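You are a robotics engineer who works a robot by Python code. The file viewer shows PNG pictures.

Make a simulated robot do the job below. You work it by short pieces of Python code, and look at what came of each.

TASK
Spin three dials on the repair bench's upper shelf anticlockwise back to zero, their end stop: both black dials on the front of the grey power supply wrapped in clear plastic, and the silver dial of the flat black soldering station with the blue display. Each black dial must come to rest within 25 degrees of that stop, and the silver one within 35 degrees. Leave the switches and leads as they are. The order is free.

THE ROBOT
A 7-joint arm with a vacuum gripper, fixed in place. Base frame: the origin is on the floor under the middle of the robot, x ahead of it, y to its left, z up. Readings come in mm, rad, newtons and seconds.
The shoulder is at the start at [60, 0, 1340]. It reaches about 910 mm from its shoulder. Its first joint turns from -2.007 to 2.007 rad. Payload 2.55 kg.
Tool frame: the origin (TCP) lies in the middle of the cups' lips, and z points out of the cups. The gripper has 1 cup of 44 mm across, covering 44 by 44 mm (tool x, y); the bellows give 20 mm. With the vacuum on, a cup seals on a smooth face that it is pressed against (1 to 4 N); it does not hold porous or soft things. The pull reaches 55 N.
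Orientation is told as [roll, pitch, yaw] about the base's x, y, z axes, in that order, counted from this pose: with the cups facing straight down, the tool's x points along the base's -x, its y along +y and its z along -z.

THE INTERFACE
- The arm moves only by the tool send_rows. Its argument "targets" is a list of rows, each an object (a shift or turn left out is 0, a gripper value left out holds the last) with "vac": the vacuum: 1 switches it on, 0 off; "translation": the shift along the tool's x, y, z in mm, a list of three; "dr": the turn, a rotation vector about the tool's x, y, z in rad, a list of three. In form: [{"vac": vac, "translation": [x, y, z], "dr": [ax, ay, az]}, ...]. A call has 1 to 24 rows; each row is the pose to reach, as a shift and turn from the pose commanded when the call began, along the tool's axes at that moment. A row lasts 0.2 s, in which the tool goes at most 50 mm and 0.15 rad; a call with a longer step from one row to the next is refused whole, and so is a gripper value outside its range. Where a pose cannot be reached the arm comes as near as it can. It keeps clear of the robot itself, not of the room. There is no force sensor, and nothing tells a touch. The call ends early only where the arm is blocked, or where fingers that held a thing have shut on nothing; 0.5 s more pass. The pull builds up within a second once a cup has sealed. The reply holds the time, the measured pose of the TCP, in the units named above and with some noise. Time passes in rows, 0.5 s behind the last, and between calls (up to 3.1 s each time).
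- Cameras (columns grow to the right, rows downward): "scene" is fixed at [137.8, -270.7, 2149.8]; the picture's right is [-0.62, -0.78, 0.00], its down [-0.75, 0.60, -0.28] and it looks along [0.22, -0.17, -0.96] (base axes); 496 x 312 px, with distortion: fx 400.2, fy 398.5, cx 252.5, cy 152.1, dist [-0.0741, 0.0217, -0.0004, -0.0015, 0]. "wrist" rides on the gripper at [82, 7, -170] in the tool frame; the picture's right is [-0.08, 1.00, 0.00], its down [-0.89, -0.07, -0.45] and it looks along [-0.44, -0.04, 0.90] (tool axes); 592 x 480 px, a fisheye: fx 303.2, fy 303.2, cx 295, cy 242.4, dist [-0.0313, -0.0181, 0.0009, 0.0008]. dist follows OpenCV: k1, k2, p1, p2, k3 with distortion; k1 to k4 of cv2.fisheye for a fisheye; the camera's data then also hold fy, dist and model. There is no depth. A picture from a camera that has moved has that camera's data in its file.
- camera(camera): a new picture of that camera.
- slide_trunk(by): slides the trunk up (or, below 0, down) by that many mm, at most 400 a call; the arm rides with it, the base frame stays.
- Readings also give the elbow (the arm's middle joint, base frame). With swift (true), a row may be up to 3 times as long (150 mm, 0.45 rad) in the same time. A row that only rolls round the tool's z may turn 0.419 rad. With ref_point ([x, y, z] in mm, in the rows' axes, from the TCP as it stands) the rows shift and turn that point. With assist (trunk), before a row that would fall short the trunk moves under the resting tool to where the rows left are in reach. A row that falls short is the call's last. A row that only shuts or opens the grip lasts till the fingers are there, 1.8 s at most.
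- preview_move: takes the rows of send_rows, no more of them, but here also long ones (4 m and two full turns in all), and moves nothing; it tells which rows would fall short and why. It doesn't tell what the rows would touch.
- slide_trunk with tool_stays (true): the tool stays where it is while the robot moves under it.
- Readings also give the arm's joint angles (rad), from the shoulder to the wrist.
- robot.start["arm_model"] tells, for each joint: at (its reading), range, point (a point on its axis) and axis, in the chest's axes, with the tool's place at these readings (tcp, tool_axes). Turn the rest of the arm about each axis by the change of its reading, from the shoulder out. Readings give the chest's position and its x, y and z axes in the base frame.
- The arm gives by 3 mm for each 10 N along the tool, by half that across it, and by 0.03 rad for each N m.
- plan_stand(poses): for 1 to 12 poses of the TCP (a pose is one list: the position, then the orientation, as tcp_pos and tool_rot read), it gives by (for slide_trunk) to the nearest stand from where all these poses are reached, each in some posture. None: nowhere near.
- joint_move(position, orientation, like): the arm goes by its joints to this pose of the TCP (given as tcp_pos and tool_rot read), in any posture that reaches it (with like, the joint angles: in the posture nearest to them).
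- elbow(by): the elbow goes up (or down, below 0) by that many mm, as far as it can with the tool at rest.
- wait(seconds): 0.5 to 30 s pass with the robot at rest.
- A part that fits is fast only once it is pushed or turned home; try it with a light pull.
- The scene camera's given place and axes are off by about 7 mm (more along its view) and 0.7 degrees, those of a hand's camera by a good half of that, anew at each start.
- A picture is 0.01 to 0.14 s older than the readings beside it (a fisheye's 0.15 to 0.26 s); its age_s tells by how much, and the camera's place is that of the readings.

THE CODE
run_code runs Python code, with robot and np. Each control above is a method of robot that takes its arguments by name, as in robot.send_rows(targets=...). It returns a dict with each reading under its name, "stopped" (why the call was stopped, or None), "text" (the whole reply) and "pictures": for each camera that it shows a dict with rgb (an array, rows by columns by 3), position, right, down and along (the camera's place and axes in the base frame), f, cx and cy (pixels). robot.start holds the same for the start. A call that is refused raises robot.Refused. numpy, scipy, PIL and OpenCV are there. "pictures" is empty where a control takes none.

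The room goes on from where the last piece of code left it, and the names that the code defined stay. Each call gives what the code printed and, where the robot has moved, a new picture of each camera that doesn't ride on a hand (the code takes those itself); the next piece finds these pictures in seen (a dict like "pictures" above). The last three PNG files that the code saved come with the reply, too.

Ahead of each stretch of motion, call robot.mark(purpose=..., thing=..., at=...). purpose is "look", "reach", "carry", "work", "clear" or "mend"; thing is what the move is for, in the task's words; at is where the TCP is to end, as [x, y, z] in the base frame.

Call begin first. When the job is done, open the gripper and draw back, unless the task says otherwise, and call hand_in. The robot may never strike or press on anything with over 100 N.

Request:
begin()

```text
The code runs in /workdir/runs/start0.
time_s: 0.0
tcp_pos: [433.8, -73.0, 1208.3]
tool_rot: [-0.001, 0.0, 0.0]
joint angles: [0.197, 0.11, 0.206, 1.866, 0.0, 0.96, -0.197]
elbow: [157.2, -18.0, 1634.5]
trunk travel left (down, up): [-892.0, 98.0]
chest position: [1.3, 1.3, 1339.9]
chest axes: [[1.0, 0.0, -0.0005], [0.0, 1.0, -0.0008], [0.0005, 0.0008, 1.0]]
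at 0 s; pictures: scene
```

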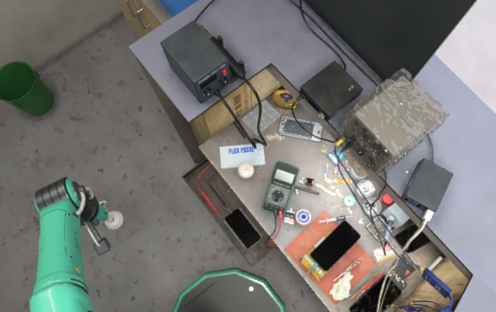

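```python
from PIL import Image
import cv2
print(robot.start.keys())
print(robot.start['arm_model'])
print(robot.start['text'])
s=robot.camera(camera='scene'); w=robot.camera(camera='wrist')
ps=s['pictures']['scene']; pw=w['pictures']['wrist']
for p in (ps,pw):
    print({k:v for k,v in p.items() if k!='rgb'})
def save(p,name,sc=2,box=None):
    a=p['rgb'] if isinstance(p,dict) else p
    im=Image.fromarray(np.asarray(a).astype(np.uint8))
    if box: im=im.crop(box)
    im=im.resize((int(im.width*sc),int(im.height*sc)),Image.BICUBIC); im.save(name)
save(ps,'s.png',3); save(pw,'w.png',2); save(ps,'s2.png',8,(280,50,460,200))
```

```text
dict_keys(['stopped', 'text', 'time_s', 'tcp_pos', 'tool_rot', 'joint angles', 'elbow', 'trunk travel left (down, up)', 'chest position', 'chest axes', 'pictures', 'arm_model'])
{'at': [0.1967, 0.10908, 0.20595, 1.86663, 0.0, 0.95993, -0.19652], 'range': [[-1.95477, 1.95477], [-0.31416, 2.70526], [-0.45379, 1.65806], [0.03491, 2.56563], [-2.86234, 2.86234], [-2.00713, 0.95993], [-3.00197, 3.00197]], 'point': [[59.4, -1.0, -99.8], [59.3, -1.1, 0.2], [76.0, -4.6, 156.2], [157.0, -20.8, 294.3], [258.4, -41.0, 265.6], [431.2, -75.3, 142.3], [431.3, -75.3, 72.3]], 'axis': [[0.0005, 0.0008, -1.0], [0.1954, 0.9807, 0.0009], [0.1954, 0.9807, 0.0009], [0.1954, 0.9807, 0.0009], [0.8037, -0.1596, -0.5732], [0.1953, 0.9807, 0.0009], [0.0005, 0.0008, -1.0]], 'slides': [False, False, False, False, False, False, False], 'tcp': [431.4, -75.1, -130.7], 'tool_axes': [[-1.0, 0.0, -0.0005], [0.0, 1.0, 0.0008], [0.0005, 0.0008, -1.0]]}
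time_s: 0.0
tcp_pos: [433.8, -73.0, 1208.3]
tool_rot: [-0.001, 0.0, 0.0]
joint angles: [0.197, 0.11, 0.206, 1.866, 0.0, 0.96, -0.197]
elbow: [157.2, -18.0, 1634.5]
trunk travel left (down, up): [-892.0, 98.0]
chest position: [1.3, 1.3, 1339.9]
chest axes: [[1.0, 0.0, -0.0005], [0.0, 1.0, -0.0008], [0.0005, 0.0008, 1.0]]
{'position': array([ 137.8, -270.7, 2149.8]), 'right': array([-0.62  , -0.7846,  0.    ]), 'down': array([-0.7542,  0.5959, -0.2758]), 'along': array([ 0.2164, -0.171 , -0.9612]), 'f': 400.2, 'cx': 252.5, 'cy': 152.1, 'fy': 398.5, 'dist': array([-0.0741,  0.0217, -0.0004, -0.0015,  0.    ]), 'model': 'radial', 'age_s': 0.022}
{'position': array([ 350.8,  -66.3, 1378.7]), 'right': array([ 0.0787,  0.9969, -0.0014]), 'down': array([ 0.8928, -0.0698,  0.4449]), 'along': array([ 0.4435, -0.0363, -0.8956]), 'f': 303.2, 'cx': 295.0, 'cy': 242.4, 'fy': 303.2, 'dist': array([-0.0313, -0.0181,  0.0009,  0.0008]), 'model': 'fisheye', 'age_s': 0.197}
at 0 s; pictures: s.png, w.png, s2.png
```

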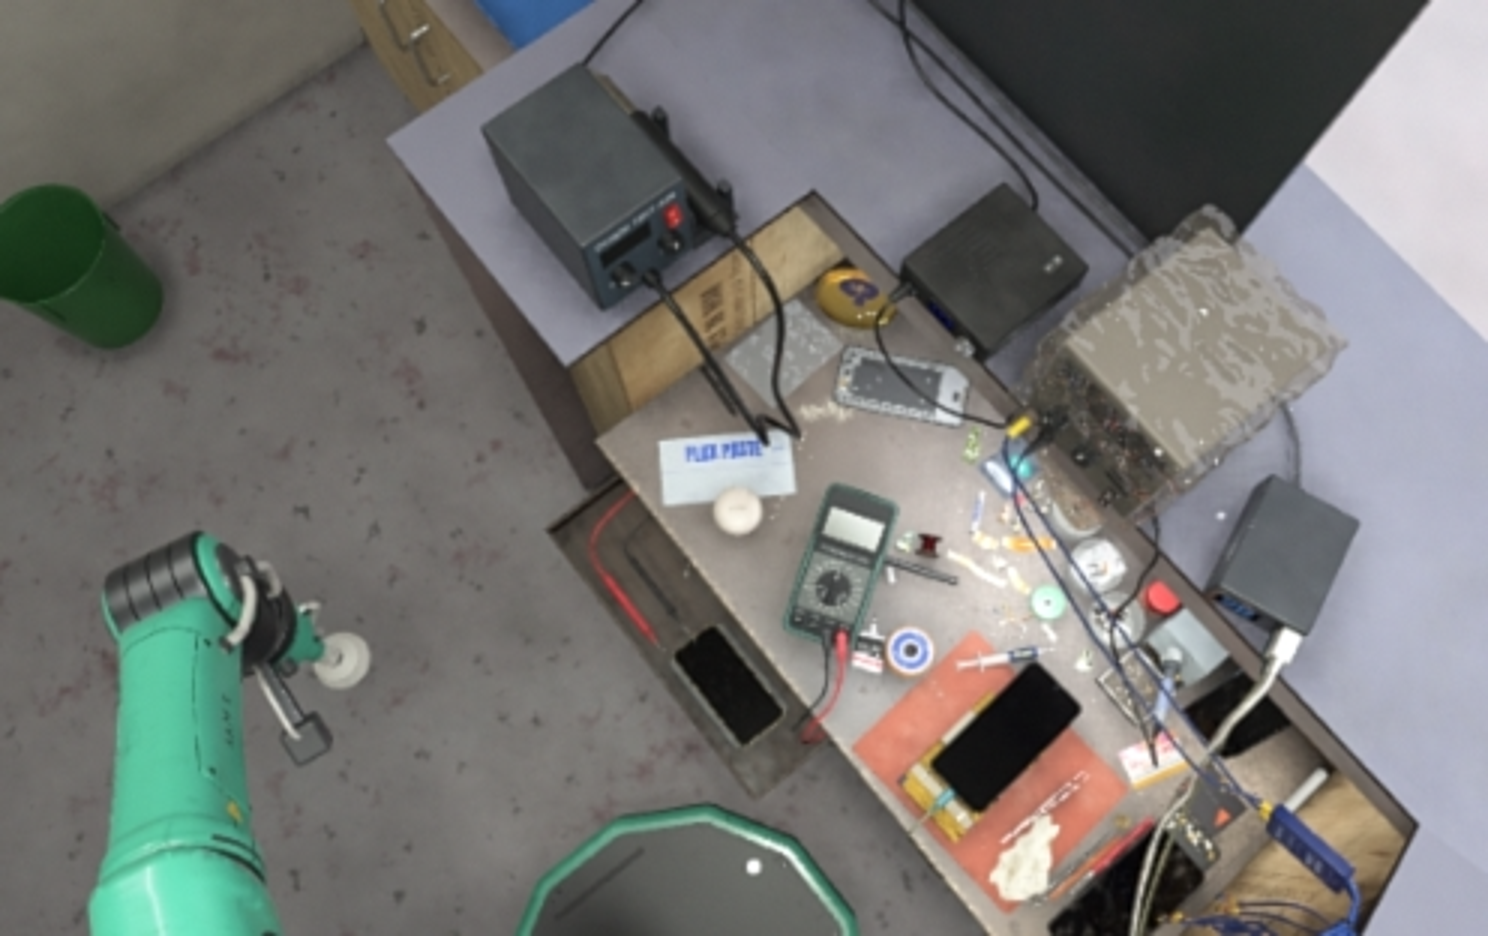

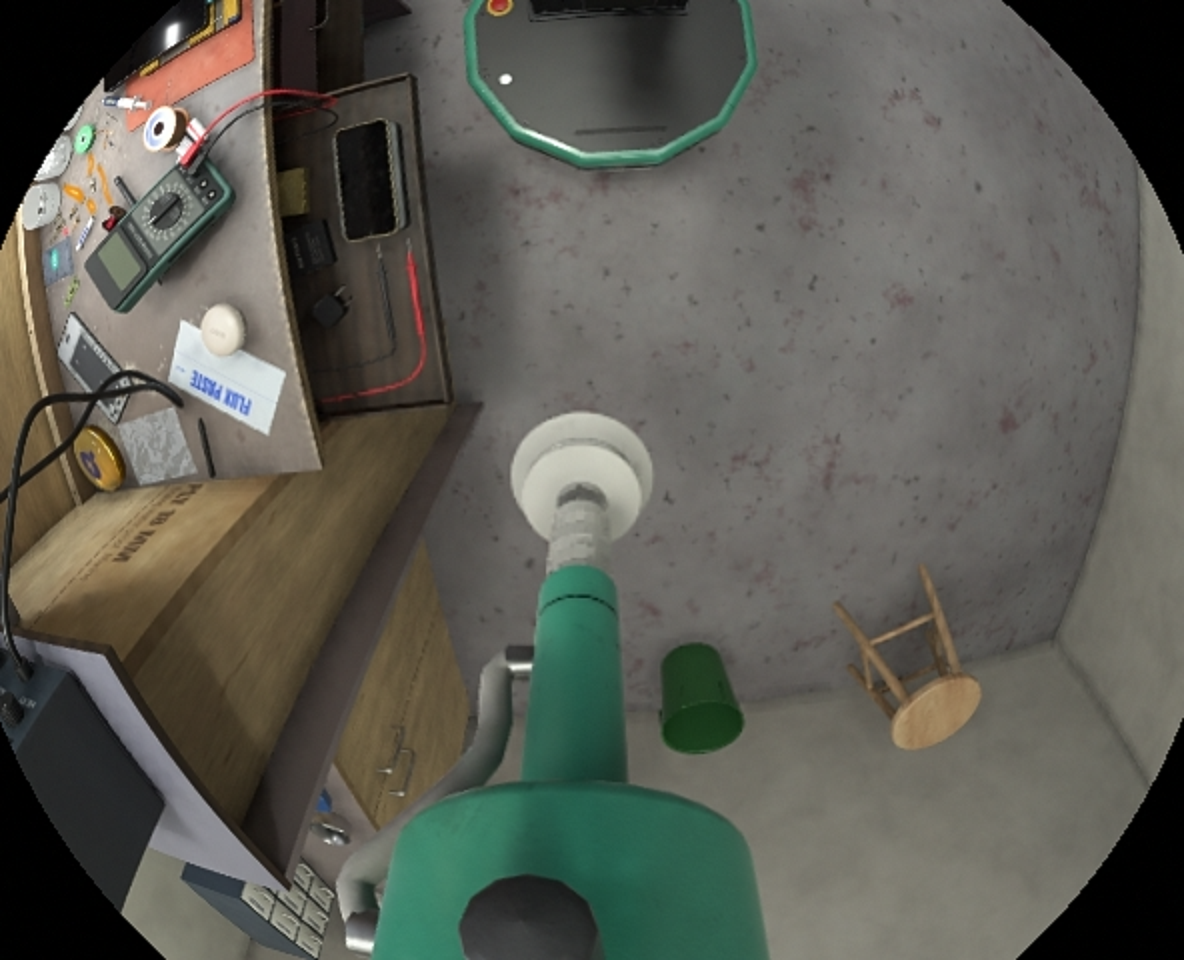

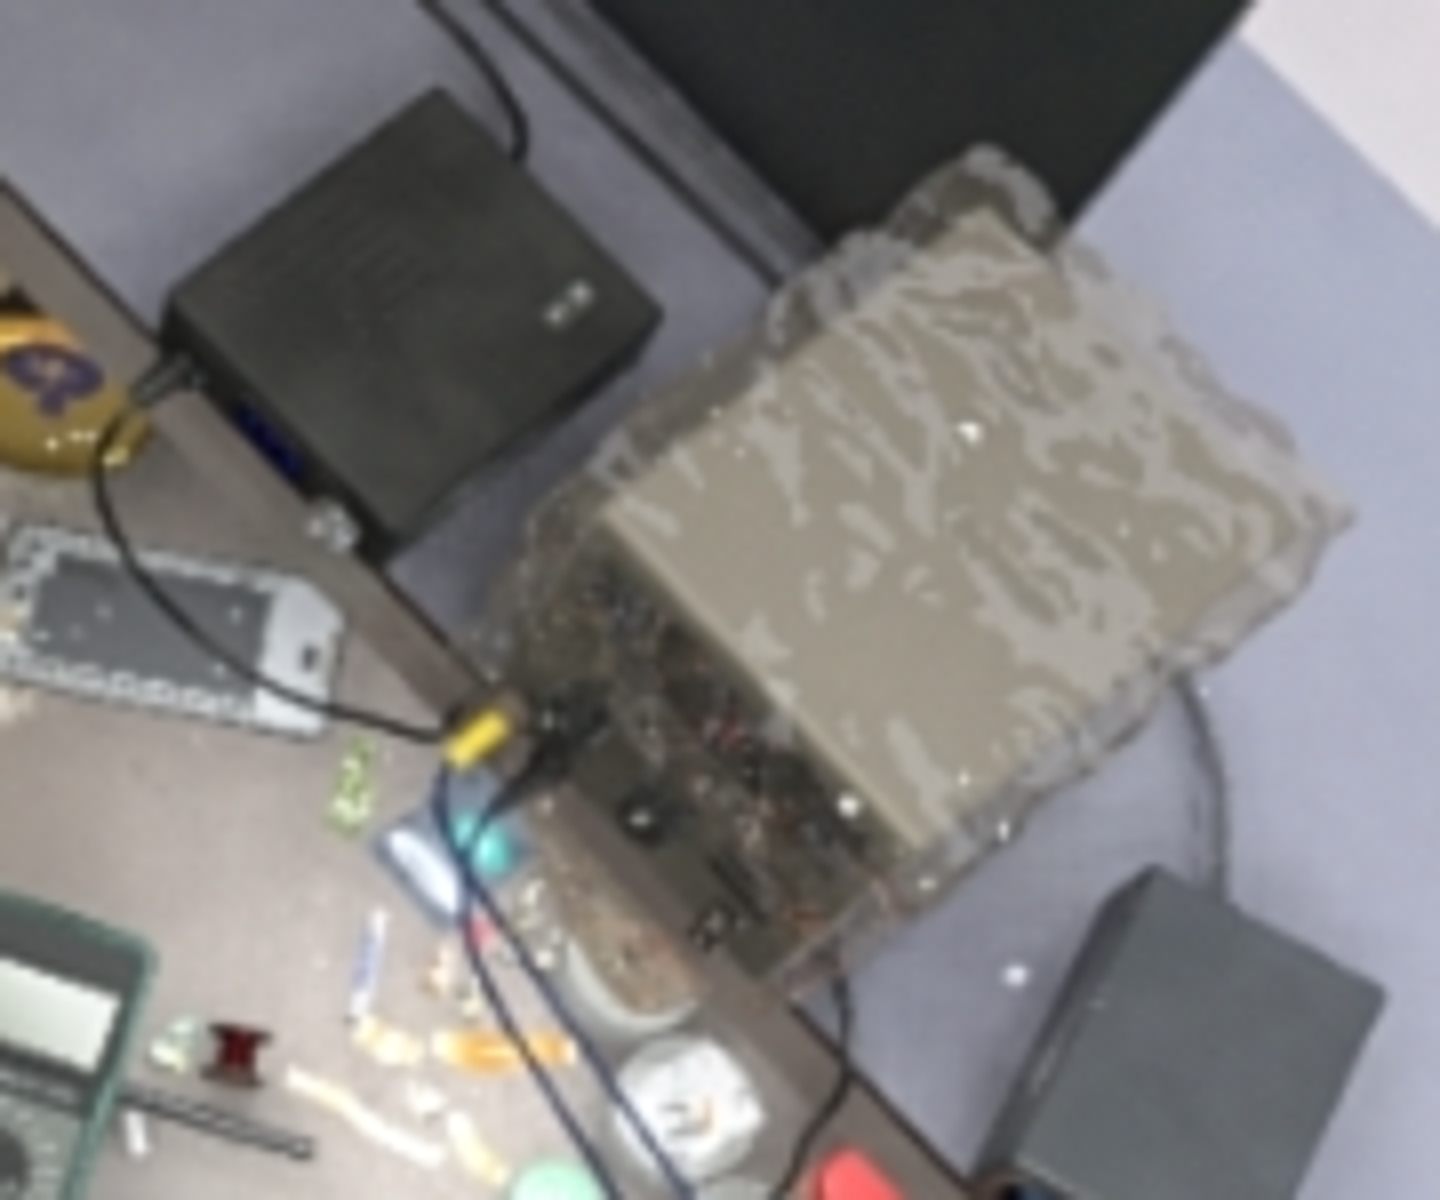

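```python
from scipy.spatial.transform import Rotation as Rot
def K(p): return np.array([[p['f'],0,p['cx']],[0,p.get('fy',p['f']),p['cy']],[0,0,1.]])
def Rc(p): return np.stack([p['right'],p['down'],p['along']],1)
def ray(p,u,v):
    pt=np.array([[[u,v]]],float)
    if p['model']=='fisheye': 
        x=(u-p['cx'])/p['f']; y=(v-p['cy'])/p['fy']; td=np.hypot(x,y); t=td
        k=p['dist']
        for i in range(30): t=td/(1+k[0]*t**2+k[1]*t**4+k[2]*t**6+k[3]*t**8)
        d=np.array([np.sin(t)*x/max(td,1e-9),np.sin(t)*y/max(td,1e-9),np.cos(t)])
    else:
        n=cv2.undistortPoints(pt,K(p),np.array(p['dist']))[0,0]; d=np.array([n[0],n[1],1.])
    d=Rc(p)@d
    return np.array(p['position'],float),d/np.linalg.norm(d)
def proj(p,X):
    X=np.atleast_2d(np.array(X,float)); c=(X-p['position'])@np.linalg.inv(Rc(p)).T
    if p['model']=='fisheye':
        r=np.hypot(c[:,0],c[:,1]); t=np.arctan2(r,c[:,2]); k=p['dist']
        td=t*(1+k[0]*t**2+k[1]*t**4+k[2]*t**6+k[3]*t**8)
        return np.stack([p['cx']+p['f']*td*c[:,0]/r,p['cy']+p['fy']*td*c[:,1]/r],1)
    return cv2.projectPoints(c,np.zeros(3),np.zeros(3),K(p),np.array(p['dist']))[0][:,0]
def tri(obs):
    A=np.zeros((3,3));b=np.zeros(3);rs=[ray(*o) for o in obs]
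    for o,d in rs:
        M=np.eye(3)-np.outer(d,d);A+=M;b+=M@o
    X=np.linalg.solve(A,b)
    return X.round(1),[round(float(np.linalg.norm(np.cross(X-o,d))),1) for o,d in rs]
def atz(p,u,v,z):
    o,d=ray(p,u,v); return (o+d*(z-o[2])/d[2]).round(1)
S=lambda u,v:(ps,(u+.5)/3-.5,(v+.5)/3-.5); W=lambda u,v:(pw,(u+.5)/2-.5,(v+.5)/2-.5)
print('bench corner',tri([S(597,440),W(322,468)]))
print('ball',tri([S(738,510),W(222,330)]))
print('shelf corner a',tri([S(566,366),W(108,648)]))
print('shelf corner b',tri([S(387,139),W(288,888)]))
print('multimeter dial',tri([S(832,586),W(165,212)]))
ps0,pw0=ps,pw
```

```text
bench corner (array([ 570.4, -371.3,  836.2]), [5.9, 5.9])
ball (array([ 402.2, -447.3,  848.5]), [5.4, 5.4])
shelf corner a (array([ 520.3, -361.5, 1196.5]), [3.6, 3.6])
shelf corner b (array([ 797. , -361. , 1199.7]), [2.9, 2.9])
multimeter dial (array([ 265.1, -469.4,  888.5]), [4.1, 4.1])
at 0 s; pictures: none, as the robot has not moved
```

```python
S2=lambda u,v:(ps,280+(u+.5)/8-.5,50+(v+.5)/8-.5)
print('shelf edge', atz(*S(812,190),1198), atz(*S(1418,825),1198),atz(*S2(400,590),1198),atz(*S2(960,1180),1198))
for n,(u,v) in dict(d1=(645,820),d2=(712,930),sil=(330,528),yel=(480,737)).items():
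    print(n,[atz(*S2(u,v),z) for z in (1215,1230,1250)])
print('PS bottom', atz(*S2(770,985),1203))
for z in (1330,1350,1370):print('PS top',[atz(*S2(*q),z) for q in ((603,515),(925,850),(985,210),(1315,520))])
print('solder bottom',atz(*S2(385,570),1200),atz(*S2(155,345),1200))
for z in (1240,1250):print('sold top',[atz(*S2(*q),z) for q in ((172,300),(395,535),(665,312),(440,88))])
print('hot air',[atz(*S(*q),1200) for q in ((602,308),(695,245))],[atz(*S(*q),1330) for q in ((582,247),(682,180),(483,130))])
print('usb',[atz(*S(*q),1200) for q in ((1208,590),)])
```

```text
shelf edge [ 516.6 -630.4 1198. ] [-201.6 -657.9 1198. ] [ 290.7 -640.7 1198. ] [  41.4 -649.3 1198. ]
d1 [array([ 185. , -643.7, 1215. ]), array([ 184.2, -637.7, 1230. ]), array([ 183.2, -629.8, 1250. ])]
d2 [array([ 146.5, -636.2, 1215. ]), array([ 146.4, -630.4, 1230. ]), array([ 146.2, -622.6, 1250. ])]
sil [array([ 317.2, -630.5, 1215. ]), array([ 314.3, -624.7, 1230. ]), array([ 310.4, -617. , 1250. ])]
yel [array([ 236.5, -621.6, 1215. ]), array([ 234.9, -616. , 1230. ]), array([ 232.8, -608.5, 1250. ])]
PS bottom [ 122.7 -643.2 1203. ]
PS top [array([ 251.2, -648.4, 1330. ]), array([ 125.7, -651.9, 1330. ]), array([ 252.2, -799.4, 1330. ]), array([ 125.8, -806.3, 1330. ])]
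PS top [array([ 248.4, -639.2, 1350. ]), array([ 126. , -642.6, 1350. ]), array([ 249.4, -786.5, 1350. ]), array([ 126.1, -793.3, 1350. ])]
PS top [array([ 245.7, -629.9, 1370. ]), array([ 126.3, -633.3, 1370. ]), array([ 246.6, -773.6, 1370. ]), array([ 126.4, -780.2, 1370. ])]
solder bottom [ 298.4 -640.6 1200. ] [ 403.1 -633.5 1200. ]
sold top [array([ 400.4, -632.4, 1240. ]), array([ 298.3, -635. , 1240. ]), array([ 301.9, -751.6, 1240. ]), array([ 404.2, -748.3, 1240. ])]
sold top [array([ 397.5, -628.4, 1250. ]), array([ 296.6, -631. , 1250. ]), array([ 300.1, -746.3, 1250. ]), array([ 401.2, -743. , 1250. ])]
hot air [array([ 539.3, -417.4, 1200. ]), array([ 537.1, -515.9, 1200. ])] [array([ 533.9, -414.9, 1330. ]), array([ 532.3, -508. , 1330. ]), array([ 663.8, -413.4, 1330. ])]
usb [array([  38.7, -655.1, 1200. ])]
at 0 s; pictures: none, as the robot has not moved
```

```python
from scipy.optimize import least_squares
am=robot.start['arm_model']
q0=np.array(am['at']); PT=np.array(am['point']); AX=np.array(am['axis']); AX/=np.linalg.norm(AX,axis=1)[:,None]; RG=np.array(am['range'])
R0=np.diag([-1.,1,-1])
def rpy2R(r): return Rot.from_euler('xyz',r).as_matrix()@R0
def R2rpy(R): return Rot.from_matrix(R@R0.T).as_euler('xyz')
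def fk(q,chest=np.array([1.3,1.3,1339.9])):
    R=np.eye(3);t=np.zeros(3);pts=[]
    for i in range(7):
        pts.append(R@PT[i]+t+chest)
        Ri=Rot.from_rotvec(AX[i]*(q[i]-q0[i])).as_matrix()
        t=t+R@(PT[i]-Ri@PT[i]);R=R@Ri
    return R@np.array(am['tcp'])+t+chest,R@np.array(am['tool_axes']).T,np.array(pts)
def ik(P,R,qi,chest=np.array([1.3,1.3,1339.9])):
    def f(q):
        p,r,_=fk(q,chest);return np.r_[p-P,300*Rot.from_matrix(r@R.T).as_rotvec(),0.5*(q-qi)]
    s=least_squares(f,np.clip(qi,RG[:,0]+1e-3,RG[:,1]-1e-3),bounds=(RG[:,0],RG[:,1]));return s.x,np.linalg.norm(s.fun[:6])
def Rface(roll,n=np.array([0.03,-1,0])):
    z=np.array(n,float);z/=np.linalg.norm(z);x=np.array([0,0,1.]);x-=z*(x@z);x/=np.linalg.norm(x)
    return np.stack([x,np.cross(z,x),z],1)@Rot.from_rotvec([0,0,roll]).as_matrix()
np.set_printoptions(precision=3,suppress=True,linewidth=160)
for P in ([316,-520,1222],[316,-620,1222],[184,-520,1230],[184,-625,1230],[146,-625,1230]):
    for qi in ([1,0.1,0.3,2,0.5,-1,0],):
        q,e=ik(np.array(P),Rface(np.pi),np.array(qi,float));print(P,q,round(e,2),fk(q)[2][3])
```

```text
[316, -520, 1222] [ 0.786  0.563  0.487  1.845  0.77  -1.392 -0.172] 0.0 [ 228.466 -168.072 1519.786]
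[316, -620, 1222] [ 0.953  0.738  0.368  1.605  0.633 -1.217 -0.25 ] 0.0 [ 212.343 -213.304 1494.403]
[184, -520, 1230] [ 1.135  0.375  0.618  2.057  0.407 -1.488 -0.037] 0.0 [ 148.501 -189.014 1541.599]
[184, -625, 1230] [ 1.255  0.575  0.468  1.784  0.3   -1.27  -0.092] 0.0 [ 134.751 -227.075 1519.65 ]
[146, -625, 1230] [ 1.355  0.552  0.485  1.813  0.193 -1.285 -0.056] 0.0 [ 110.903 -230.018 1522.55 ]
at 0 s; pictures: none, as the robot has not moved
```

```python
P1=np.array([310,-490,1225.]);R1=Rface(-0.15)
q1,e=ik(P1,R1,np.array([0.786,0.563,0.487,1.845,0.77,-1.392,2.8]));print(q1,e)
for s_ in np.linspace(0,1,11):
    p,r,pts=fk(q0+(q1-q0)*s_);print(p.round(),(p+r@[82,7,-170]).round(),pts[5].round())
Rs=rpy2R(robot.start['tool_rot']);Ps=np.array(robot.start['tcp_pos'])
rv=Rot.from_matrix(Rs.T@R1).as_rotvec();print(rv,np.linalg.norm(rv))
print(robot.preview_move(targets=[dict(translation=list(Rs.T@(P1-Ps)),dr=list(rv))])['text'])
print(robot.plan_stand(poses=[list(P1)+list(R2rpy(R1))])['text'])
```

```text
[ 0.734  0.507  0.516  1.925  0.816 -1.438  2.85 ] 0.00016238365446005898
[ 433.  -74. 1209.] [ 351.  -67. 1379.] [ 432.  -74. 1482.]
[ 478.  -91. 1185.] [ 378.  -54. 1341.] [ 431.  -95. 1454.]
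[ 518. -122. 1169.] [ 415.  -51. 1311.] [ 427. -115. 1426.]
[ 547. -164. 1159.] [ 456.  -66. 1292.] [ 419. -134. 1399.]
[ 561. -218. 1155.] [ 491.  -99. 1283.] [ 409. -152. 1372.]
[ 558. -278. 1155.] [ 510. -147. 1282.] [ 396. -168. 1345.]
[ 537. -340. 1160.] [ 507. -203. 1287.] [ 381. -183. 1319.]
[ 498. -397. 1169.] [ 480. -257. 1294.] [ 363. -195. 1294.]
[ 443. -444. 1183.] [ 432. -298. 1302.] [ 344. -205. 1270.]
[ 378. -476. 1201.] [ 373. -319. 1306.] [ 324. -212. 1247.]
[ 310. -490. 1225.] [ 310. -320. 1307.] [ 302. -217. 1225.]
[ 1.158  1.306 -1.341] 2.2007227427003375
would fall short: row 1 (row 1: joint 6 at its end (1 is at the shoulder); short by 426.0 mm and 2.164 rad; another posture of the arm reaches the last pose; with assist the robot looks for a place from which the rows are in reach)
by: 0.0
at 0 s; pictures: scene
```

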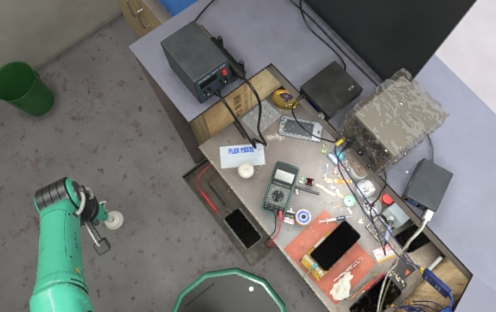

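```python
def rows_from(Pc,Rc_,poses,vac=None):
    out=[]
    for P,R in poses:
        d=dict(translation=[float(x) for x in Rc_.T@(P-Pc)],dr=[float(x) for x in Rot.from_matrix(Rc_.T@R).as_rotvec()])
        if vac is not None:d['vac']=vac
        out.append(d)
    return out
N=22;poses=[];q=q0.copy();pr=(Ps,Rs)
def ease(N,a=3):
    v=np.minimum(np.minimum((np.arange(N)+1)/a,(N-np.arange(N))/a),1);return np.cumsum(v)/v.sum()
for s_ in ease(N):
    qq=q0+(q1-q0)*s_
    p,r,_=fk(qq);r=Rot.from_matrix(r).as_matrix()
    P=0.75*(Ps+(P1-Ps)*s_)+0.25*p
    q,e=ik(P,r,q);poses.append((P,r))
    print(P.round(),(P+r@[82,7,-170]).round(),q,round(e,1),round(Rot.from_matrix(pr[1].T@r).magnitude(),3));pr=(P,r)
rows=rows_from(Ps,Rs,poses)
print(robot.preview_move(targets=rows)['text'])
```

```text
[ 434.  -79. 1208.] [ 348.  -67. 1375.] [ 0.217  0.094  0.213  1.885  0.014  0.923 -0.158] 0.0 0.074
[ 435.  -91. 1206.] [ 341.  -69. 1369.] [ 0.262  0.059  0.225  1.925  0.045  0.853 -0.085] 0.0 0.149
[ 436. -109. 1204.] [ 335.  -71. 1359.] [0.33  0.011 0.243 1.982 0.098 0.747 0.019] 0.0 0.227
[ 436. -128. 1202.] [ 333.  -74. 1351.] [ 0.396 -0.031  0.262  2.035  0.164  0.643  0.114] 0.0 0.23
[ 436. -148. 1201.] [ 334.  -78. 1343.] [ 0.46  -0.067  0.283  2.084  0.246  0.538  0.198] 0.0 0.232
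[ 436. -168. 1200.] [ 338.  -83. 1337.] [ 0.52  -0.099  0.307  2.127  0.353  0.435  0.259] 0.0 0.234
[ 434. -190. 1200.] [ 344.  -91. 1333.] [ 0.574 -0.134  0.347  2.157  0.504  0.334  0.283] 0.0 0.235
[ 432. -212. 1200.] [ 351. -101. 1330.] [ 0.622 -0.197  0.447  2.149  0.721  0.246  0.247] 0.0 0.235
[ 429. -234. 1200.] [ 358. -115. 1328.] [ 0.663 -0.314  0.634  2.085  0.996  0.181  0.159] 0.0 0.234
[ 424. -257. 1200.] [ 365. -131. 1328.] [ 0.695 -0.314  0.651  2.115  1.789  0.13  -0.443] 0.0 0.233
[ 419. -281. 1201.] [ 370. -150. 1328.] [ 0.718 -0.314  0.683  2.13   2.622  0.177 -1.081] 0.0 0.231
[ 412. -304. 1202.] [ 373. -170. 1329.] [ 0.764 -0.314  0.728  2.122  2.862  0.272 -1.145] 6.6 0.229
[ 404. -327. 1204.] [ 374. -191. 1331.] [ 0.838 -0.314  0.782  2.097  2.862  0.367 -0.997] 20.6 0.225
[ 395. -350. 1205.] [ 372. -212. 1332.] [ 0.912 -0.314  0.843  2.063  2.862  0.461 -0.853] 35.5 0.222
[ 385. -373. 1207.] [ 367. -233. 1333.] [ 0.984 -0.314  0.913  2.021  2.862  0.556 -0.716] 51.1 0.217
[ 374. -395. 1209.] [ 360. -252. 1332.] [ 1.054 -0.314  0.99   1.969  2.862  0.652 -0.584] 67.4 0.212
[ 362. -416. 1212.] [ 351. -270. 1331.] [ 1.123 -0.314  1.078  1.906  2.862  0.75  -0.459] 84.1 0.207
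[ 349. -436. 1215.] [ 341. -285. 1328.] [ 1.188 -0.314  1.175  1.83   2.862  0.849 -0.341] 100.9 0.201
[ 336. -455. 1218.] [ 331. -298. 1323.] [ 1.249 -0.314  1.286  1.737  2.862  0.947 -0.23 ] 117.7 0.194
[ 323. -473. 1221.] [ 320. -310. 1316.] [ 1.295 -0.314  1.371  1.618  2.862  0.96  -0.107] 134.6 0.188
[ 314. -485. 1224.] [ 314. -317. 1310.] [ 1.322 -0.314  1.444  1.513  2.862  0.96  -0.027] 146.4 0.121
[ 310. -490. 1225.] [ 310. -320. 1307.] [ 1.335 -0.314  1.492  1.445  2.862  0.96   0.011] 152.2 0.059
would fall short: row 12, 13, 14, 15, 19, 20, 21, 22 (row 12: joint 2, 5 at its end (1 is at the shoulder); short by 3.0 mm and 0.052 rad; another posture of the arm reaches the last pose; with assist the robot looks for a place from which the rows are in reach)
at 0 s; pictures: scene
```

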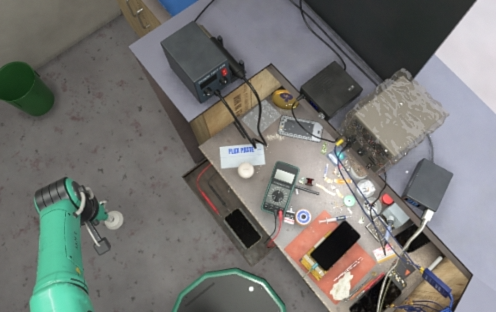

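```python
for P1,roll in ((np.array([165,-480,1235.]),-0.25),(np.array([200,-470,1235.]),-0.3)):
    R1=Rface(roll)
    q1,e=ik(P1,R1,np.array([1.2,0.2,0.6,2.1,0.4,-1.5,2.8]));print(q1,e)
    for s_ in np.linspace(0,1,11):
        p,r,pts=fk(q0+(q1-q0)*s_);print(p.round(),(p+r@[82,7,-170]).round(),pts[5].round(),round(np.hypot(p[0]-520,p[1]+361)))
print('leads', [atz(*S(*q),z) for q,z in (((655,278),1230),((700,350),1150),((770,290),1230),((780,330),1150))])
print(tri([S(765,425),W(135,375)]))
```

```text
[ 1.137  0.261  0.708  2.163  0.404 -1.564  2.888] 0.00025114245179041984
[ 433.  -74. 1209.] [ 351.  -67. 1379.] [ 432.  -74. 1482.] 300
[ 463. -112. 1181.] [ 365.  -69. 1337.] [ 420. -107. 1450.] 255
[ 484. -160. 1160.] [ 388.  -80. 1302.] [ 401. -138. 1419.] 204
[ 492. -216. 1147.] [ 412. -105. 1277.] [ 378. -165. 1390.] 148
[ 485. -275. 1141.] [ 428. -144. 1264.] [ 351. -187. 1362.] 93
[ 461. -335. 1142.] [ 429. -193. 1262.] [ 320. -204. 1335.] 64
[ 421. -390. 1149.] [ 409. -245. 1268.] [ 288. -216. 1311.] 103
[ 367. -436. 1162.] [ 368. -288. 1280.] [ 254. -222. 1288.] 170
[ 303. -468. 1182.] [ 309. -316. 1294.] [ 220. -222. 1268.] 242
[ 234. -483. 1206.] [ 242. -323. 1307.] [ 188. -217. 1250.] 311
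[ 165. -480. 1235.] [ 173. -310. 1316.] [ 157. -207. 1235.] 374
[ 0.984  0.277  0.694  2.143  0.557 -1.548  2.826] 0.0005941472343894842
[ 433.  -74. 1209.] [ 351.  -67. 1379.] [ 432.  -74. 1482.] 300
[ 466. -104. 1181.] [ 368.  -63. 1337.] [ 422. -102. 1451.] 263
[ 491. -145. 1161.] [ 393.  -68. 1303.] [ 406. -128. 1420.] 218
[ 505. -194. 1149.] [ 421.  -88. 1280.] [ 387. -151. 1391.] 167
[ 503. -251. 1142.] [ 442. -123. 1267.] [ 364. -170. 1363.] 111
[ 485. -310. 1143.] [ 447. -171. 1265.] [ 338. -186. 1337.] 62
[ 449. -366. 1149.] [ 433. -222. 1270.] [ 310. -197. 1312.] 71
[ 399. -414. 1162.] [ 396. -267. 1280.] [ 281. -204. 1290.] 132
[ 337. -450. 1181.] [ 342. -298. 1293.] [ 251. -206. 1269.] 204
[ 268. -469. 1205.] [ 278. -309. 1306.] [ 221. -204. 1251.] 274
[ 200. -470. 1235.] [ 212. -300. 1315.] [ 192. -197. 1235.] 338
leads [array([ 521. , -463.5, 1230. ]), array([ 473.4, -469.6, 1150. ]), array([ 453., -532., 1230.]), array([ 444.3, -537.4, 1150. ])]
(array([ 426.1, -512.6,  937.4]), [8.3, 8.3])
at 0 s; pictures: none, as the robot has not moved
```

```python
P1=np.array([215,-470,1245.]);R1=Rface(-1.25)
q1,e=ik(P1,R1,np.array([1.0,0.3,0.55,2.2,0.5,-1.5,1.8]));print(q1,e)
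ss=np.linspace(0,1,401);dense=[]
for s_ in ss:
    w_=np.array([1-(1-s_)**2,s_**2,s_,s_,max(0,(s_-0.42)/0.58)**2,s_,s_**1.3])
    qq=q0+(q1-q0)*w_; qq[1]-=0.12*np.sin(np.pi*s_); qq[0]+=0.12*np.sin(np.pi*s_)
    p,r,_=fk(qq);dense.append((p,Rot.from_matrix(r).as_matrix(),qq))
L=np.r_[0,np.cumsum([Rot.from_matrix(a[1].T@b[1]).magnitude() for a,b in zip(dense,dense[1:])])];print(L[-1])
poses=[];pr=(Ps,Rs)
for f_ in ease(24,1.6):
    i=min(np.searchsorted(L,f_*L[-1]),400);P,r,qq=dense[i];poses.append((P,r))
    print(P.round(),(P+r@[82,7,-170]).round(),qq,round(Rot.from_matrix(pr[1].T@r).magnitude(),3),round(np.linalg.norm(P-pr[0])),round(np.hypot(P[0]-520,P[1]+361)));pr=(P,r)
rows=rows_from(Ps,Rs,poses)
print(robot.preview_move(targets=rows)['text'])
```

```text
[ 0.934  0.32   0.576  2.196  0.608 -1.531  1.863] 0.0002962031034221367
3.4273137148309907
[ 442.  -98. 1207.] [ 350.  -82. 1371.] [ 0.252  0.098  0.217  1.877  0.     0.885 -0.175] 0.1 26 275
[ 452. -130. 1206.] [ 350. -100. 1362.] [ 0.322  0.084  0.232  1.89   0.     0.786 -0.132] 0.143 34 240
[ 459. -164. 1206.] [ 349. -118. 1352.] [ 0.391  0.071  0.247  1.903  0.     0.686 -0.08 ] 0.146 34 206
[ 464. -197. 1208.] [ 348. -135. 1344.] [ 0.456  0.059  0.261  1.916  0.     0.586 -0.022] 0.148 34 173
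[ 466. -230. 1211.] [ 348. -151. 1335.] [0.518 0.049 0.276 1.929 0.    0.487 0.041] 0.148 33 142
[ 465. -262. 1214.] [ 347. -167. 1328.] [0.576 0.041 0.291 1.942 0.    0.387 0.108] 0.146 32 113
[ 461. -294. 1219.] [ 347. -183. 1320.] [0.634 0.034 0.307 1.956 0.    0.281 0.183] 0.153 33 89
[ 456. -323. 1223.] [ 347. -198. 1314.] [0.685 0.03  0.322 1.969 0.    0.182 0.257] 0.142 29 74
[ 449. -351. 1228.] [ 347. -213. 1307.] [0.735 0.028 0.337 1.983 0.    0.076 0.339] 0.147 29 71
[ 440. -377. 1234.] [ 347. -228. 1301.] [ 0.782  0.029  0.354  1.998  0.    -0.036  0.429] 0.152 28 81
[ 431. -400. 1239.] [ 348. -241. 1296.] [ 0.825  0.033  0.371  2.013  0.001 -0.149  0.522] 0.148 26 97
[ 421. -420. 1243.] [ 348. -253. 1292.] [ 0.862  0.04   0.387  2.028  0.009 -0.261  0.618] 0.149 23 116
[ 410. -437. 1247.] [ 349. -263. 1289.] [ 0.892  0.05   0.403  2.042  0.023 -0.367  0.711] 0.143 20 133
[ 399. -450. 1250.] [ 350. -272. 1287.] [ 0.917  0.062  0.419  2.056  0.043 -0.472  0.806] 0.145 18 150
[ 387. -462. 1252.] [ 350. -280. 1285.] [ 0.938  0.078  0.435  2.07   0.07  -0.578  0.904] 0.147 17 167
[ 374. -472. 1253.] [ 349. -287. 1284.] [ 0.954  0.096  0.45   2.084  0.104 -0.684  1.003] 0.148 16 183
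[ 359. -480. 1253.] [ 347. -294. 1283.] [ 0.965  0.117  0.466  2.098  0.144 -0.79   1.105] 0.149 16 200
[ 343. -485. 1252.] [ 344. -299. 1283.] [ 0.972  0.14   0.482  2.112  0.191 -0.896  1.208] 0.148 17 216
[ 326. -489. 1251.] [ 339. -303. 1282.] [ 0.975  0.166  0.497  2.126  0.244 -1.002  1.313] 0.147 18 233
[ 305. -491. 1249.] [ 331. -306. 1281.] [ 0.973  0.195  0.514  2.141  0.307 -1.114  1.426] 0.153 21 251
[ 284. -489. 1247.] [ 322. -307. 1280.] [ 0.968  0.225  0.53   2.155  0.374 -1.22   1.535] 0.141 21 269
[ 259. -485. 1245.] [ 309. -306. 1279.] [ 0.958  0.26   0.547  2.17   0.456 -1.338  1.658] 0.152 26 289
[ 232. -477. 1244.] [ 295. -302. 1278.] [ 0.944  0.297  0.565  2.186  0.547 -1.456  1.783] 0.145 28 310
[ 215. -470. 1245.] [ 285. -298. 1277.] [ 0.934  0.32   0.576  2.196  0.608 -1.531  1.863] 0.088 19 324
would fall short: row 23 (row 23: joint 5 at its end (1 is at the shoulder); short by 16.0 mm and 3.438 rad; another posture of the arm reaches the last pose; with assist the robot looks for a place from which the rows are in reach)
at 0 s; pictures: scene
```

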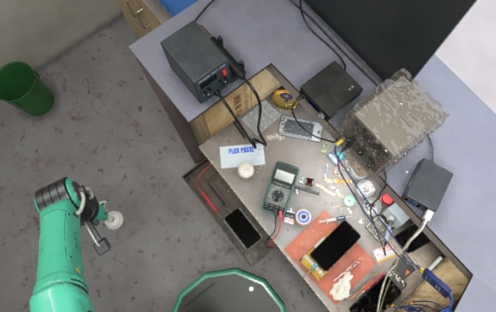

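```python
def rows_from(Pc,Rc_,poses,vac=None):
    out=[];prev=np.zeros(3)
    for P,R in poses:
        rv=Rot.from_matrix(Rc_.T@R).as_rotvec();n=np.linalg.norm(rv)
        if n>1e-6:
            rv=min([rv*(n+2*np.pi*k)/n for k in(-2,-1,0,1)],key=lambda c:np.linalg.norm(c-prev))
        prev=rv
        d=dict(translation=[float(x) for x in Rc_.T@(P-Pc)],dr=[float(x) for x in rv])
        if vac is not None:d['vac']=vac
        out.append(d)
    return out
P1=np.array([200,-470,1250.]);R1=Rface(-1.45)
q1,e=ik(P1,R1,np.array([1.0,0.3,0.55,2.2,0.5,-1.5,1.8]));print(q1,e)
dense=[]
for s_ in ss:
    w_=np.array([1-(1-s_)**2.5,s_**2,s_,1-(1-s_)**2,max(0,(s_-0.45)/0.55)**2,s_**1.25,s_**1.3])
    qq=q0+(q1-q0)*w_; qq[1]-=0.16*np.sin(np.pi*s_); qq[0]+=0.14*np.sin(np.pi*s_)
    p,r,_=fk(qq);dense.append((p,Rot.from_matrix(r).as_matrix(),qq))
L=np.r_[0,np.cumsum([Rot.from_matrix(a[1].T@b[1]).magnitude() for a,b in zip(dense,dense[1:])])];print(L[-1])
poses=[];pr=(Ps,Rs);QD=np.array([d[2] for d in dense])
for f_ in ease(24,2):
    qq=np.array([np.interp(f_*L[-1],L,QD[:,j]) for j in range(7)]);P,r,_=fk(qq);r=Rot.from_matrix(r).as_matrix();poses.append((P,r))
    print(P.round(),(P+r@[82,7,-170]).round(),qq,round(Rot.from_matrix(pr[1].T@r).magnitude(),3),round(np.linalg.norm(P-pr[0])),round(np.hypot(P[0]-520,P[1]+361)));pr=(P,r)
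rows=rows_from(Ps,Rs,poses)
print(robot.preview_move(targets=rows)['text'])
```

```text
[ 0.984  0.301  0.563  2.239  0.557 -1.539  1.671] 0.00017945837797081411
3.3681985458012234
[ 426.  -95. 1206.] [ 343.  -81. 1375.] [ 0.254  0.097  0.215  1.884  0.     0.936 -0.182] 0.073 23 283
[ 417. -131. 1200.] [ 330. -104. 1365.] [ 0.354  0.076  0.23   1.916  0.     0.873 -0.14 ] 0.146 38 252
[ 408. -165. 1194.] [ 319. -123. 1356.] [ 0.443  0.057  0.245  1.944  0.     0.801 -0.09 ] 0.146 35 226
[ 399. -196. 1190.] [ 310. -140. 1346.] [ 0.526  0.04   0.26   1.971  0.     0.724 -0.036] 0.146 33 204
[ 391. -226. 1186.] [ 301. -154. 1336.] [0.602 0.025 0.275 1.996 0.    0.641 0.023] 0.146 32 187
[ 381. -255. 1183.] [ 294. -168. 1326.] [0.673 0.012 0.289 2.02  0.    0.554 0.086] 0.146 30 174
[ 372. -283. 1181.] [ 288. -181. 1316.] [0.739 0.002 0.304 2.043 0.    0.462 0.153] 0.146 29 168
[ 362. -309. 1180.] [ 283. -193. 1306.] [ 0.799 -0.006  0.319  2.065  0.     0.364  0.224] 0.146 28 166
[ 352. -334. 1179.] [ 280. -205. 1296.] [ 0.854 -0.011  0.335  2.087  0.     0.261  0.3  ] 0.146 27 170
[ 343. -357. 1180.] [ 278. -216. 1287.] [ 0.904 -0.012  0.351  2.107  0.     0.152  0.381] 0.146 25 177
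[ 334. -379. 1181.] [ 278. -227. 1279.] [ 0.947 -0.01   0.367  2.127  0.     0.036  0.467] 0.146 23 187
[ 326. -398. 1183.] [ 279. -238. 1271.] [ 0.983 -0.004  0.384  2.145  0.004 -0.083  0.556] 0.146 21 197
[ 320. -415. 1186.] [ 281. -247. 1265.] [ 1.012  0.007  0.4    2.161  0.016 -0.203  0.646] 0.146 18 207
[ 314. -429. 1189.] [ 285. -256. 1260.] [ 1.033  0.021  0.416  2.175  0.034 -0.323  0.737] 0.146 16 217
[ 308. -441. 1193.] [ 289. -265. 1257.] [ 1.047  0.039  0.431  2.188  0.06  -0.444  0.828] 0.146 14 227
[ 301. -452. 1198.] [ 292. -272. 1255.] [ 1.056  0.059  0.447  2.199  0.092 -0.565  0.92 ] 0.146 13 237
[ 294. -461. 1202.] [ 296. -280. 1254.] [ 1.06   0.083  0.462  2.209  0.131 -0.687  1.014] 0.146 13 247
[ 285. -468. 1207.] [ 297. -286. 1255.] [ 1.058  0.11   0.477  2.217  0.176 -0.81   1.108] 0.146 13 258
[ 274. -474. 1213.] [ 298. -292. 1256.] [ 1.052  0.139  0.492  2.224  0.228 -0.935  1.204] 0.146 13 270
[ 262. -478. 1219.] [ 296. -296. 1257.] [ 1.043  0.171  0.508  2.23   0.286 -1.063  1.302] 0.146 15 284
[ 247. -479. 1226.] [ 293. -299. 1259.] [ 1.029  0.205  0.523  2.234  0.353 -1.194  1.403] 0.146 17 298
[ 230. -478. 1234.] [ 287. -301. 1262.] [ 1.013  0.242  0.539  2.237  0.428 -1.329  1.508] 0.146 19 313
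[ 210. -474. 1244.] [ 280. -299. 1265.] [ 0.994  0.281  0.555  2.238  0.511 -1.468  1.615] 0.146 22 330
[ 200. -470. 1250.] [ 275. -298. 1267.] [ 0.984  0.301  0.563  2.239  0.557 -1.539  1.671] 0.073 12 338
every row is in reach
at 0 s; pictures: scene
```

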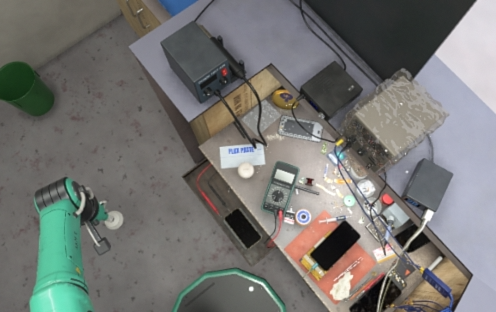

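```python
robot.mark(purpose='reach',thing='black dials of the grey power supply',at=[float(x) for x in P1])
r=robot.send_rows(targets=rows);print(r['text'])
Pc,Rcmd=poses[-1]
pics={}
def snap(name,sc=2):
    o=robot.camera(camera='wrist');p=o['pictures']['wrist'];pics[name]=p;p['read']={k:o.get(k) for k in('tcp_pos','tool_rot','joint angles')}
    save(p,'w.png',sc);return p
p=snap('a')
print(p['read'],p['position'])
```

```text
time_s: 5.4
tcp_pos: [197.4, -470.8, 1249.3]
tool_rot: [1.569, 0.119, -3.112]
joint angles: [0.993, 0.077, 0.873, 2.065, 0.55, -1.459, 1.623]
elbow: [147.3, -132.9, 1558.3]
joints allow a turn about the tool's z of: [1.396, -4.712]
trunk travel left (down, up): [-892.0, 98.0]
chest position: [0.2, 1.1, 1341.3]
chest axes: [[1.0, 0.0, 0.0001], [0.0, 1.0, -0.0001], [-0.0001, 0.0001, 1.0]]
{'tcp_pos': None, 'tool_rot': None, 'joint angles': None} [ 272.4 -298.7 1265.7]
at 5 s; pictures: scene, w.png
```

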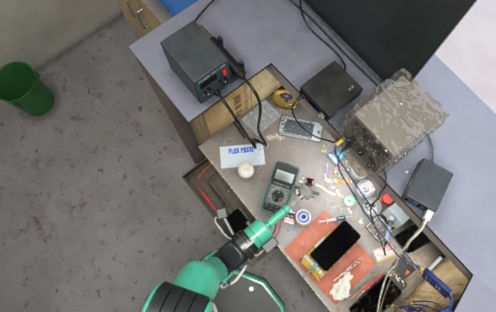

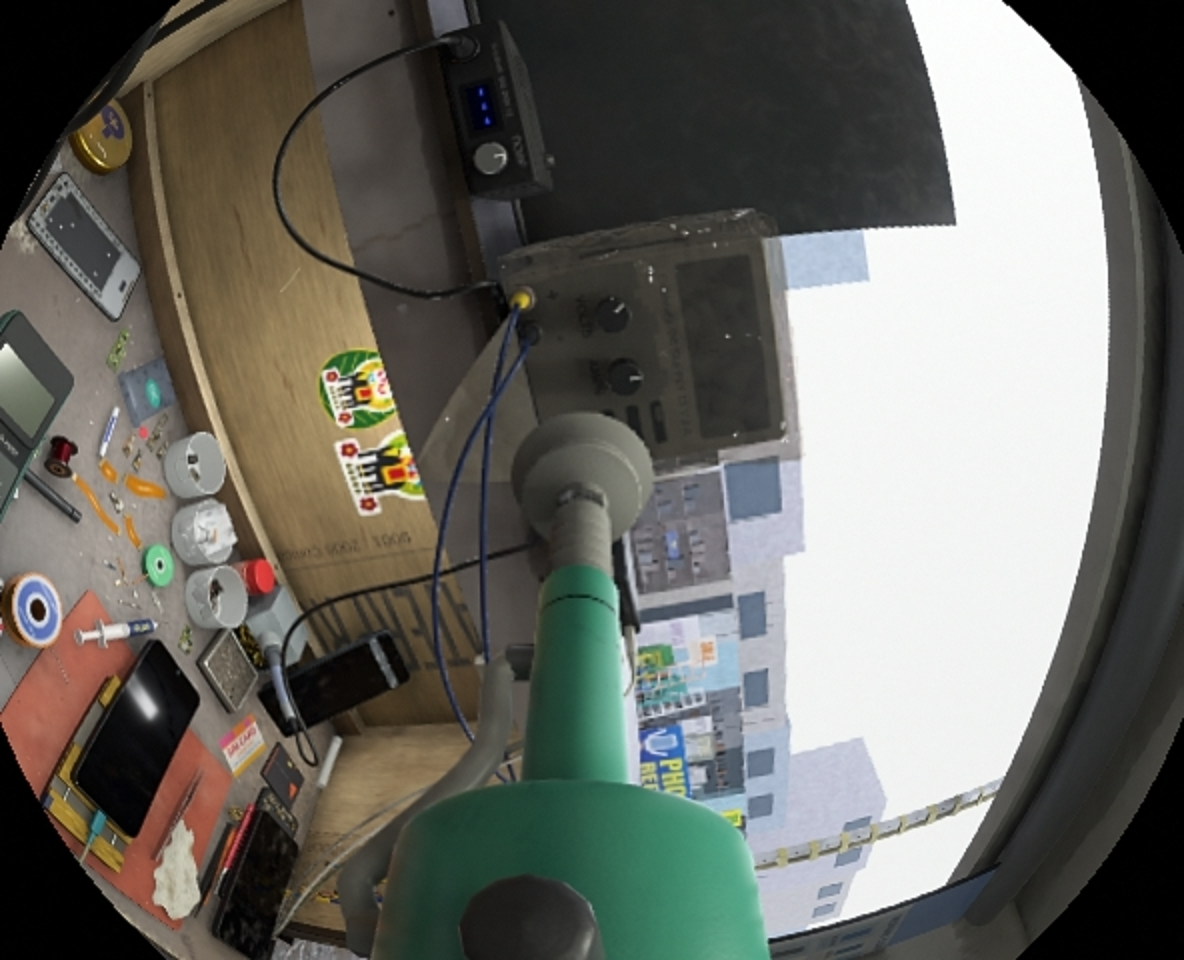

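```python
def snap(name,n=6,sc=2,cam='wrist',sv=True):
    L=[robot.camera(camera=cam)['pictures'][cam] for i in range(n)]
    p=dict(L[-1]);p['rgb']=np.mean([x['rgb'].astype(float) for x in L],0)
    for k in('position','right','down','along'):p[k]=np.mean([x[k] for x in L],0)
    pics[name]=p
    if sv:save(p,'w.png',sc)
    return p
def rect(p,C,hw,hh,res=0.15,n=np.array([-0.03,1,0]),gain=1.0,gamma=0.7):
    n=n/np.linalg.norm(n);up=np.array([0,0,1.]);rt=np.cross(up,n)
    us=np.arange(-hw,hw,res);vs=np.arange(hh,-hh,-res);U,V=np.meshgrid(us,vs)
    X=np.array(C)+U.reshape(-1,1)*rt+V.reshape(-1,1)*up
    uv=proj(p,X).reshape(*U.shape,2).astype(np.float32)
    im=cv2.remap(p['rgb'].astype(np.float32),uv[...,0],uv[...,1],cv2.INTER_CUBIC)
    return (255*np.clip(im*gain/255,0,1)**gamma).astype(np.uint8)
pa=snap('a',sv=False);sa=snap('sa',cam='scene',sv=False)
A=lambda u,v:(pa,(u+.5)/2-.5,(v+.5)/2-.5)
print('d1',tri([A(614,314),S2(640,822)]));print('d2',tri([A(627,378),S2(708,932)]));print('sil',tri([A(490,158),S2(322,535)]));print('yel',tri([A(520,300),S2(452,760)]))
print('cup',proj(sa,r['tcp_pos']),proj(pa,r['tcp_pos']))
Image.fromarray(rect(pa,[240,-630,1260],180,110,0.25,gain=1.5)).save('r.png')
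save(sa,'s2.png',8,(270,100,400,230))
save(pa,'w2.png',8,(230,120,360,280))
```

```text
d1 (array([ 202.5, -626.6, 1263.6]), [19.8, 19.8])
d2 (array([ 165.8, -621.8, 1263.9]), [20.3, 20.3])
sil (array([ 319.1, -625.4, 1218.5]), [2.8, 2.8])
yel (array([ 239. , -608.7, 1219.6]), [3.2, 3.2])
cup [[304.996 188.759]] [[295.314 238.696]]
at 5 s; pictures: r.png, s2.png, w2.png
```

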